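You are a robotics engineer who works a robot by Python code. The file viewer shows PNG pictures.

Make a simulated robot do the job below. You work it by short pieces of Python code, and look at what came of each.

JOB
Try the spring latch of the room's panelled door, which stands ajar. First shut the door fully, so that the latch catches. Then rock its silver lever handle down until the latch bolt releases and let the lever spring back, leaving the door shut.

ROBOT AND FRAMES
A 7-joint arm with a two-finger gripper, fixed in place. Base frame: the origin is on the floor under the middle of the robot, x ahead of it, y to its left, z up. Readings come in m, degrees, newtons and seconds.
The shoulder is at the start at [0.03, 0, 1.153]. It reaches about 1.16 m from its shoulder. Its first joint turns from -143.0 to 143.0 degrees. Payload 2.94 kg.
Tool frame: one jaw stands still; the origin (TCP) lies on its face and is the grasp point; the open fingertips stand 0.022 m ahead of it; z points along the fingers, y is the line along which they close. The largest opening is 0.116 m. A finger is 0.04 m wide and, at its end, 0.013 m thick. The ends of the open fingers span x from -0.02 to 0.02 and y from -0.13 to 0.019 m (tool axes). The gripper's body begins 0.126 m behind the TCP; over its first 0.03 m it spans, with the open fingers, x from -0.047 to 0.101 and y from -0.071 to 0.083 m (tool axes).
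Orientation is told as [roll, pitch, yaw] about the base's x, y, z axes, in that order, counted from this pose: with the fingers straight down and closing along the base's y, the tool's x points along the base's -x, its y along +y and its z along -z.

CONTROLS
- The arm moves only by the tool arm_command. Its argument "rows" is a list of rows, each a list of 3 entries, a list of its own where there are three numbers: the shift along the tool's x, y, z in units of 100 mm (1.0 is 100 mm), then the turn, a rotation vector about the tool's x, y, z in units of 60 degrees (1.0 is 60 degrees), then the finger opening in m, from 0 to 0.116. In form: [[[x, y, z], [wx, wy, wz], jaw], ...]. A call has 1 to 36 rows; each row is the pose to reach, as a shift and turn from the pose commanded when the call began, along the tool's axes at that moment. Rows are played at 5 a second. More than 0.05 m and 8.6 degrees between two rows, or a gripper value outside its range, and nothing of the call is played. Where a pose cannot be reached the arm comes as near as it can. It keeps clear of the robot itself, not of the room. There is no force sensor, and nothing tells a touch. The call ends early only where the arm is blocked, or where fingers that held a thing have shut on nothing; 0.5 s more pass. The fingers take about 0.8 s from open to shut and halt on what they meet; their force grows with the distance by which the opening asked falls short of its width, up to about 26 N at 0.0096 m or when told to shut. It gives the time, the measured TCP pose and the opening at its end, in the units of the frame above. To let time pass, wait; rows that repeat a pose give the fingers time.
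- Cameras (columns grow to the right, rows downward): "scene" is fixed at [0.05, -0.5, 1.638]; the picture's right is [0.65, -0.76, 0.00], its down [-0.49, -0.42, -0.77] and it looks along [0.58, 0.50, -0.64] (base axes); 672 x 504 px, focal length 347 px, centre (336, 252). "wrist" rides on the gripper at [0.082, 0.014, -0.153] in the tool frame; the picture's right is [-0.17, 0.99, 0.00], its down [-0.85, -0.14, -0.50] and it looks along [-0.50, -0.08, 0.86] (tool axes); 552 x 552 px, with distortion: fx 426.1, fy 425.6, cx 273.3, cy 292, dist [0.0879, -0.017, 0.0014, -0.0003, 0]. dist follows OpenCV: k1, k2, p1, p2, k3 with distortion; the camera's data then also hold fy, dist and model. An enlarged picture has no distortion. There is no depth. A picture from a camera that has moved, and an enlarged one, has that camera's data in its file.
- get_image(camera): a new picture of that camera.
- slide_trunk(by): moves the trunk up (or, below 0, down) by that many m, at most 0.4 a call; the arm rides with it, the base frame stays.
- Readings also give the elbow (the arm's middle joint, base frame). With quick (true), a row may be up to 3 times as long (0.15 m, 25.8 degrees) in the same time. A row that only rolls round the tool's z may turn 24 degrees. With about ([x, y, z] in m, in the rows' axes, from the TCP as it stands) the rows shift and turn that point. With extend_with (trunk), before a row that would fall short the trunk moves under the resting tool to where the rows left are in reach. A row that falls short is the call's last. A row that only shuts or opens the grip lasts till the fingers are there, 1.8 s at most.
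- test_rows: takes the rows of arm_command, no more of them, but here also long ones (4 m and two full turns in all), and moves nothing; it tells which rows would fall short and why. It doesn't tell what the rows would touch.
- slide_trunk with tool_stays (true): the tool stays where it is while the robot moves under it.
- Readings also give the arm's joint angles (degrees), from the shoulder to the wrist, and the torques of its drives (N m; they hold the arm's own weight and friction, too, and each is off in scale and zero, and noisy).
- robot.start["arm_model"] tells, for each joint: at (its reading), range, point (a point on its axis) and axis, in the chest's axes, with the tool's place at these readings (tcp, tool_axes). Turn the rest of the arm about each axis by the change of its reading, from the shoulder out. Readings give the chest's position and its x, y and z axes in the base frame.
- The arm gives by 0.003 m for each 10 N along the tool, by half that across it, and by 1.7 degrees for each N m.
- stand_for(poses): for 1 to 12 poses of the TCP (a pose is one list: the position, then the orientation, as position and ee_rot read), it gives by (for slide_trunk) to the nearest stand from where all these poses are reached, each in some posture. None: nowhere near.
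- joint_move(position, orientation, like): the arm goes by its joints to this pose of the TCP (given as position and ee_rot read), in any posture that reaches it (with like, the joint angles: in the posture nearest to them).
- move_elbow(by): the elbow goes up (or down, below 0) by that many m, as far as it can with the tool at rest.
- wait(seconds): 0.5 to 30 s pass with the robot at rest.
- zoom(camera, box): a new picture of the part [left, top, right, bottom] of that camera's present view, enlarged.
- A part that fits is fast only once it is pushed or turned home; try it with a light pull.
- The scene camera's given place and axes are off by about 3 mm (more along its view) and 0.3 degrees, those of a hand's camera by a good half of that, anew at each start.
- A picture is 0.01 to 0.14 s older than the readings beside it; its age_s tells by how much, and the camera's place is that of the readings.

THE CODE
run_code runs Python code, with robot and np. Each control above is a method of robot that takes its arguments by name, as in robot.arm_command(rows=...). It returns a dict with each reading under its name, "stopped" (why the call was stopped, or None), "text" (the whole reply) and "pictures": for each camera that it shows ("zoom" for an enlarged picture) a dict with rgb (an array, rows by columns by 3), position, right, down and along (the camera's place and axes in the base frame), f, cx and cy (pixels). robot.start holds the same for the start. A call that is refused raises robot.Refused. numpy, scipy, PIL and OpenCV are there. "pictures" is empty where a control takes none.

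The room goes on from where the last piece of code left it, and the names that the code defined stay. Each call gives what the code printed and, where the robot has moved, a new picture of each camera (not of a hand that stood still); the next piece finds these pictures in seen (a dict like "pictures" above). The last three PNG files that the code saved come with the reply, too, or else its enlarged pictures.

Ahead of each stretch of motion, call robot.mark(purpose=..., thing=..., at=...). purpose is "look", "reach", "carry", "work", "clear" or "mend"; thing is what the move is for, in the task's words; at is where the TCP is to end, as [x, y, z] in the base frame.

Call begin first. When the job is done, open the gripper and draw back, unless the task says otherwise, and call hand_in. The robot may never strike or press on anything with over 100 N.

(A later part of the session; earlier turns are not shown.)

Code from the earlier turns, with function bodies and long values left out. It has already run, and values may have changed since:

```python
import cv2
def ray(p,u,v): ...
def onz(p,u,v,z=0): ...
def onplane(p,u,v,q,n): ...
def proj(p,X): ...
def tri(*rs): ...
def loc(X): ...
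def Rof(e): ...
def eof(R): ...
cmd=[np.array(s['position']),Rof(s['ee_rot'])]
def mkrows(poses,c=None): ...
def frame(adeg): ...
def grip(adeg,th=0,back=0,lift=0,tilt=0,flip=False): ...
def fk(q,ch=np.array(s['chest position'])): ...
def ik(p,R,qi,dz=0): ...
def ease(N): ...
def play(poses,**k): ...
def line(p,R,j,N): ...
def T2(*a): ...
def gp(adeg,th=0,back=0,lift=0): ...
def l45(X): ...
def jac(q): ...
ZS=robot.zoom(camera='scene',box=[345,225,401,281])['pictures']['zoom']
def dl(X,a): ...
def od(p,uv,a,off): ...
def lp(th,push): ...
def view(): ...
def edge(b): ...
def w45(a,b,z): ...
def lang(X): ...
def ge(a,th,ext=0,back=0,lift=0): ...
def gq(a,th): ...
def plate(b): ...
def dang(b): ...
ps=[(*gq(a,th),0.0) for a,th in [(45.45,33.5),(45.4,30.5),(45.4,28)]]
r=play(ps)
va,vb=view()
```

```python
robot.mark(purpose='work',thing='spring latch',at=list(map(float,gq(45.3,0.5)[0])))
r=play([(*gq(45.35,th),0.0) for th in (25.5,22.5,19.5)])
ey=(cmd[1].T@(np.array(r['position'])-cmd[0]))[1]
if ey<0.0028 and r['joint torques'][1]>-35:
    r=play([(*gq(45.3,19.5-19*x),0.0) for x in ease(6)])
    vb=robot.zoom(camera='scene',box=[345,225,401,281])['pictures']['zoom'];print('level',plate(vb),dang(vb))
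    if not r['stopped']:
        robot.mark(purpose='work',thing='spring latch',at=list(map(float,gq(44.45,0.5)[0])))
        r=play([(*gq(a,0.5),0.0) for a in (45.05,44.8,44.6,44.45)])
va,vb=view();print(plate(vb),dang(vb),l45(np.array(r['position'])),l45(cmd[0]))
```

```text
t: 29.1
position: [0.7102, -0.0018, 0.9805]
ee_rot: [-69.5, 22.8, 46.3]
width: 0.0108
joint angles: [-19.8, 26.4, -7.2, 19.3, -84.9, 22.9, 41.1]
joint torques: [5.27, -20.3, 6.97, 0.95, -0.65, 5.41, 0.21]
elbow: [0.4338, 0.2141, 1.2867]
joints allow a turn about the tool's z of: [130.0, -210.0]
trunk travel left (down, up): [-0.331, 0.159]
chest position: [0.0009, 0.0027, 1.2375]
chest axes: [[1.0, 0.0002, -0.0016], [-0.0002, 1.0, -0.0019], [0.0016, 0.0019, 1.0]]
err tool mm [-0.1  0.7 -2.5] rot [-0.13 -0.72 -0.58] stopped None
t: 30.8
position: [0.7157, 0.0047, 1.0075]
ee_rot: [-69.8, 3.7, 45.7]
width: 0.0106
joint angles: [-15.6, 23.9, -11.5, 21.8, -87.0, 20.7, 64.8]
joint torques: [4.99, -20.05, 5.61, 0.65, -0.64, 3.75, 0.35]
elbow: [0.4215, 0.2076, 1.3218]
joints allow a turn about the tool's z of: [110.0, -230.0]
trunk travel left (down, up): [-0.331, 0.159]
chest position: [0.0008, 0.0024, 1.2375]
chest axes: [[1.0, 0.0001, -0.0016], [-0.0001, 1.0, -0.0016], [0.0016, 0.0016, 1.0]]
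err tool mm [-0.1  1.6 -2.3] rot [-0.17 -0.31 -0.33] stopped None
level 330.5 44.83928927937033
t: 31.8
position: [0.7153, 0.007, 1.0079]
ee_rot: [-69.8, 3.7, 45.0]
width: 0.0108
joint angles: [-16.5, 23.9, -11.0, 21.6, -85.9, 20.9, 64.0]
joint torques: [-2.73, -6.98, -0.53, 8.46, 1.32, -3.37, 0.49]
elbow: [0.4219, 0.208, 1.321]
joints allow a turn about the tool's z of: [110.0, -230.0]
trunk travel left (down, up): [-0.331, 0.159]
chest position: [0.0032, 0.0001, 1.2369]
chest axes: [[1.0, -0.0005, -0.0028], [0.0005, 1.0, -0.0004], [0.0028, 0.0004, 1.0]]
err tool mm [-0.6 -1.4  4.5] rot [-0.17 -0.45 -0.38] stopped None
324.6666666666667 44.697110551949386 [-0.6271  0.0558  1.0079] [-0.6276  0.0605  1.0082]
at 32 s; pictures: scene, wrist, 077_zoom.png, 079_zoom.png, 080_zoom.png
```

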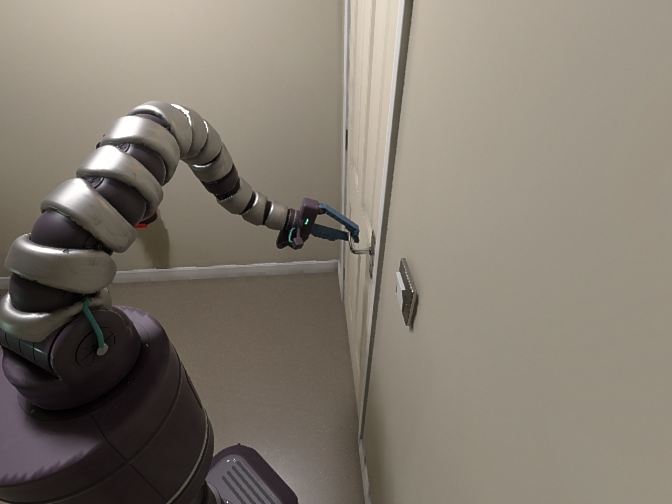

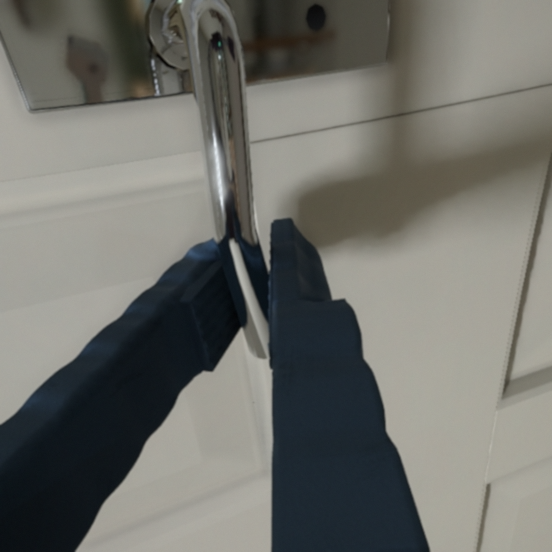

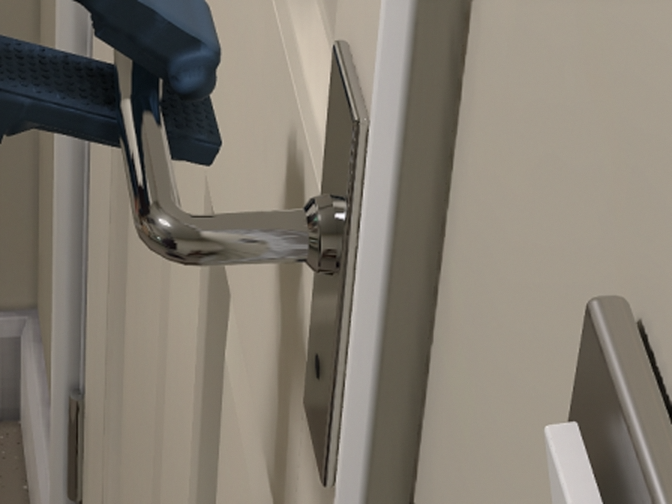

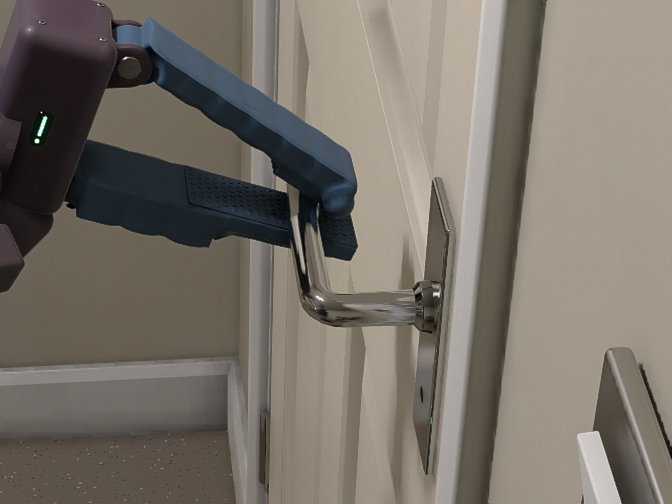

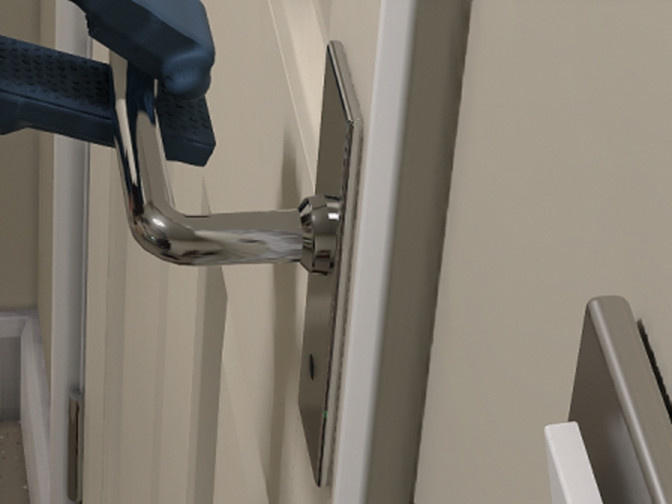

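```python
def lev(W,a=44.84):
    # lever angle from the hand-fixed image points of the lever
    return lang(od(W,(260,350),a,0.056))
ps=[(*gq(44.9,0.5),0.0),(*gq(45.2,1.0),0.0)]+[(*gq(45.25,1+42.5*x),0.0) for x in ease(10)]
robot.mark(purpose='work',thing='silver lever handle',at=list(map(float,ps[-1][0])))
r=play(ps);va,vb=view();print(plate(vb),dang(vb),l45(np.array(r['position'])),l45(cmd[0]))
```

```text
t: 34.6
position: [0.6963, -0.0143, 0.956]
ee_rot: [-70.0, 45.8, 45.7]
width: 0.0104
joint angles: [-21.8, 29.7, -5.6, 16.1, -81.8, 26.2, 15.3]
joint torques: [5.81, 4.18, 8.57, 18.16, 2.17, -2.3, -0.13]
elbow: [0.4405, 0.224, 1.2329]
joints allow a turn about the tool's z of: [160.0, -180.0]
trunk travel left (down, up): [-0.331, 0.159]
chest position: [0.0015, 0.0031, 1.2358]
chest axes: [[1.0, 0.0002, -0.0018], [-0.0002, 1.0, -0.0017], [0.0018, 0.0017, 1.0]]
err tool mm [ 0.1 -4.8 -4.5] rot [ 0.32 -0.53  0.55] stopped None
330.5 44.83928927937033 [-0.6556  0.0542  0.956 ] [-0.6599  0.0516  0.9518]
at 35 s; pictures: scene, wrist, 083_zoom.png, 084_zoom.png
```

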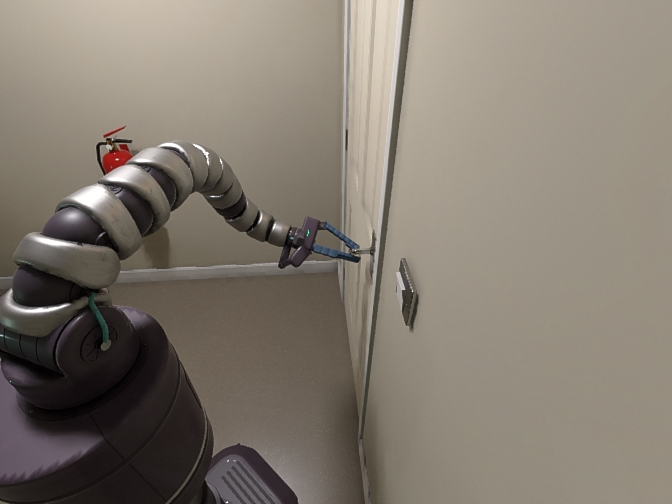

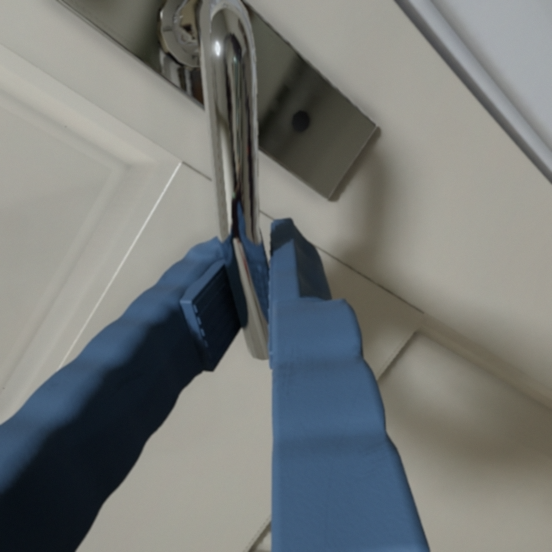

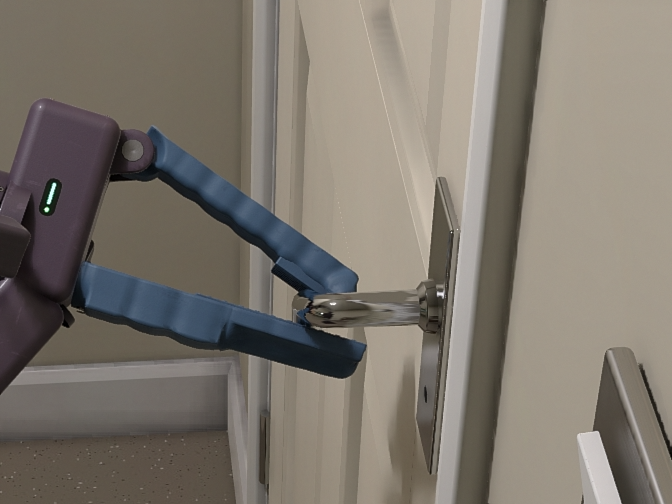

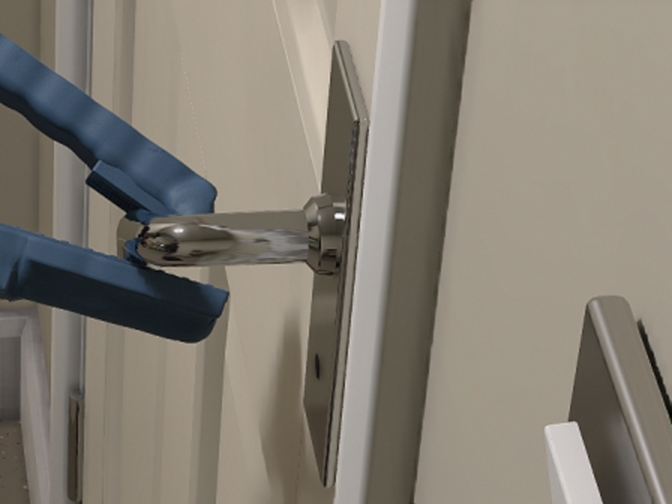

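```python
way=[(45.25,40,0),(45.25,35.5,0),(45.25,30,0),(45.25,24,0),(45.2,18.5,0),(45.1,14,0.014),(45.0,10,0.028),(44.9,7,0.038),(44.85,5,0.038)]
ps=[(*gq(a,th),j) for a,th,j in way]
robot.mark(purpose='work',thing='silver lever handle',at=list(map(float,ps[-1][0])))
r=play(ps)
if r['width']>0.033 and not r['stopped']:
    p=cmd[0]-cmd[1][:,2]*0.17
    ps=line(p,cmd[1],0.038,9)
    ps=[(a,b,j) for (a,b,_),j in zip(ps,[0.038,0.042,0.05,0.062,0.076,0.09,0.104,0.116,0.116])]
    tt=robot.test_rows(rows=mkrows(ps));print(tt['text'])
    if 'every row' in tt['text']:
        robot.mark(purpose='clear',thing='silver lever handle',at=list(map(float,p)))
        r=play(ps)
va,vb=view();print(plate(vb),dang(vb),l45(np.array(r['position'])))
```

```text
t: 36.8
position: [0.7149, 0.0054, 1.0014]
ee_rot: [-70.0, 8.0, 44.9]
width: 0.0385
joint angles: [-15.9, 24.6, -11.3, 20.8, -84.1, 21.4, 58.2]
joint torques: [0.19, -19.14, 1.15, 0.17, -0.7, 1.35, 0.13]
elbow: [0.4205, 0.2118, 1.3138]
joints allow a turn about the tool's z of: [130.0, -230.0]
trunk travel left (down, up): [-0.331, 0.159]
chest position: [0.0021, -0.001, 1.2373]
chest axes: [[1.0, 0.0, -0.0021], [0.0, 1.0, -0.0009], [0.0021, 0.0009, 1.0]]
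err tool mm [-0.7 -0.5  1. ] rot [ 0.01 -0.05 -0.02] stopped None
every row is in reach
t: 39.3
position: [0.6075, 0.1243, 1.0581]
ee_rot: [-69.8, 7.9, 45.1]
width: 0.1158
joint angles: [-40.8, 21.1, -5.5, 23.8, -72.7, 23.3, 58.5]
joint torques: [0.17, -18.17, 0.41, 0.98, -0.74, 1.18, 0.11]
elbow: [0.3254, 0.3134, 1.3744]
joints allow a turn about the tool's z of: [130.0, -230.0]
trunk travel left (down, up): [-0.331, 0.159]
chest position: [0.0024, 0.0011, 1.2366]
chest axes: [[1.0, -0.0003, -0.0017], [0.0003, 1.0, -0.0014], [0.0017, 0.0014, 1.0]]
err tool mm [-0.5  0.5  1.1] rot [-0.17 -0.27  0.01] stopped None
325.6111111111111 44.7201299649604 [-0.6203  0.215   1.0581]
at 39 s; pictures: scene, wrist, 089_zoom.png, 090_zoom.png
```

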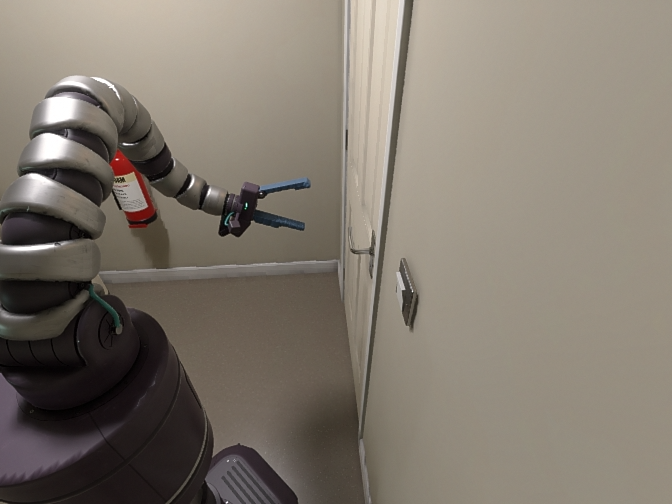

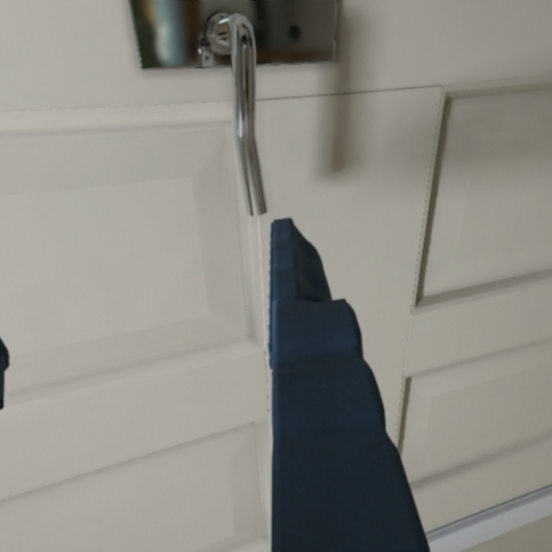

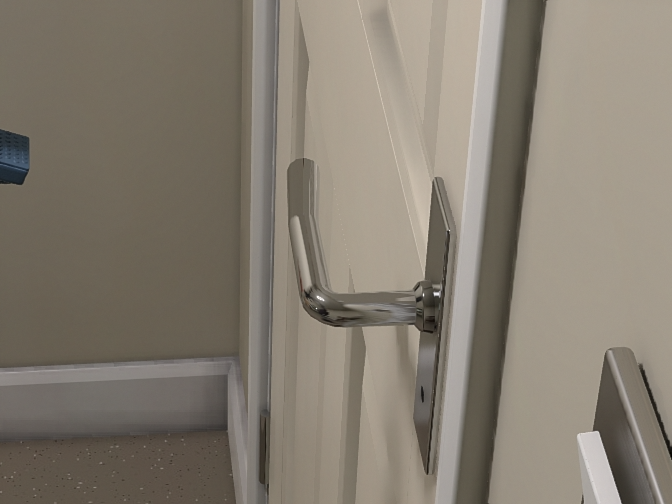

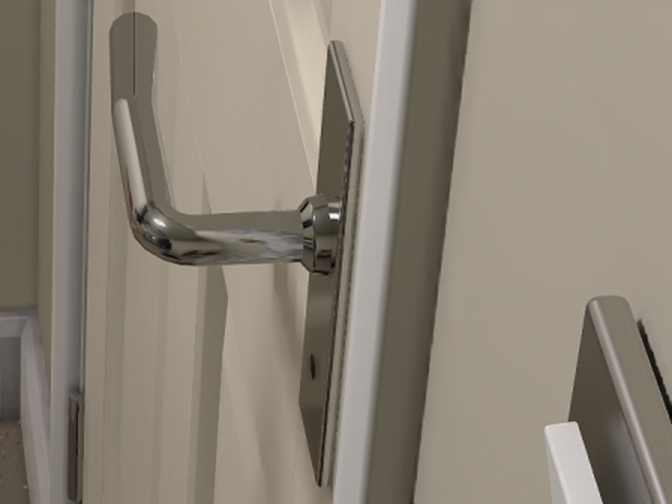

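Request:
hand_in()

```text
Handed in.
```

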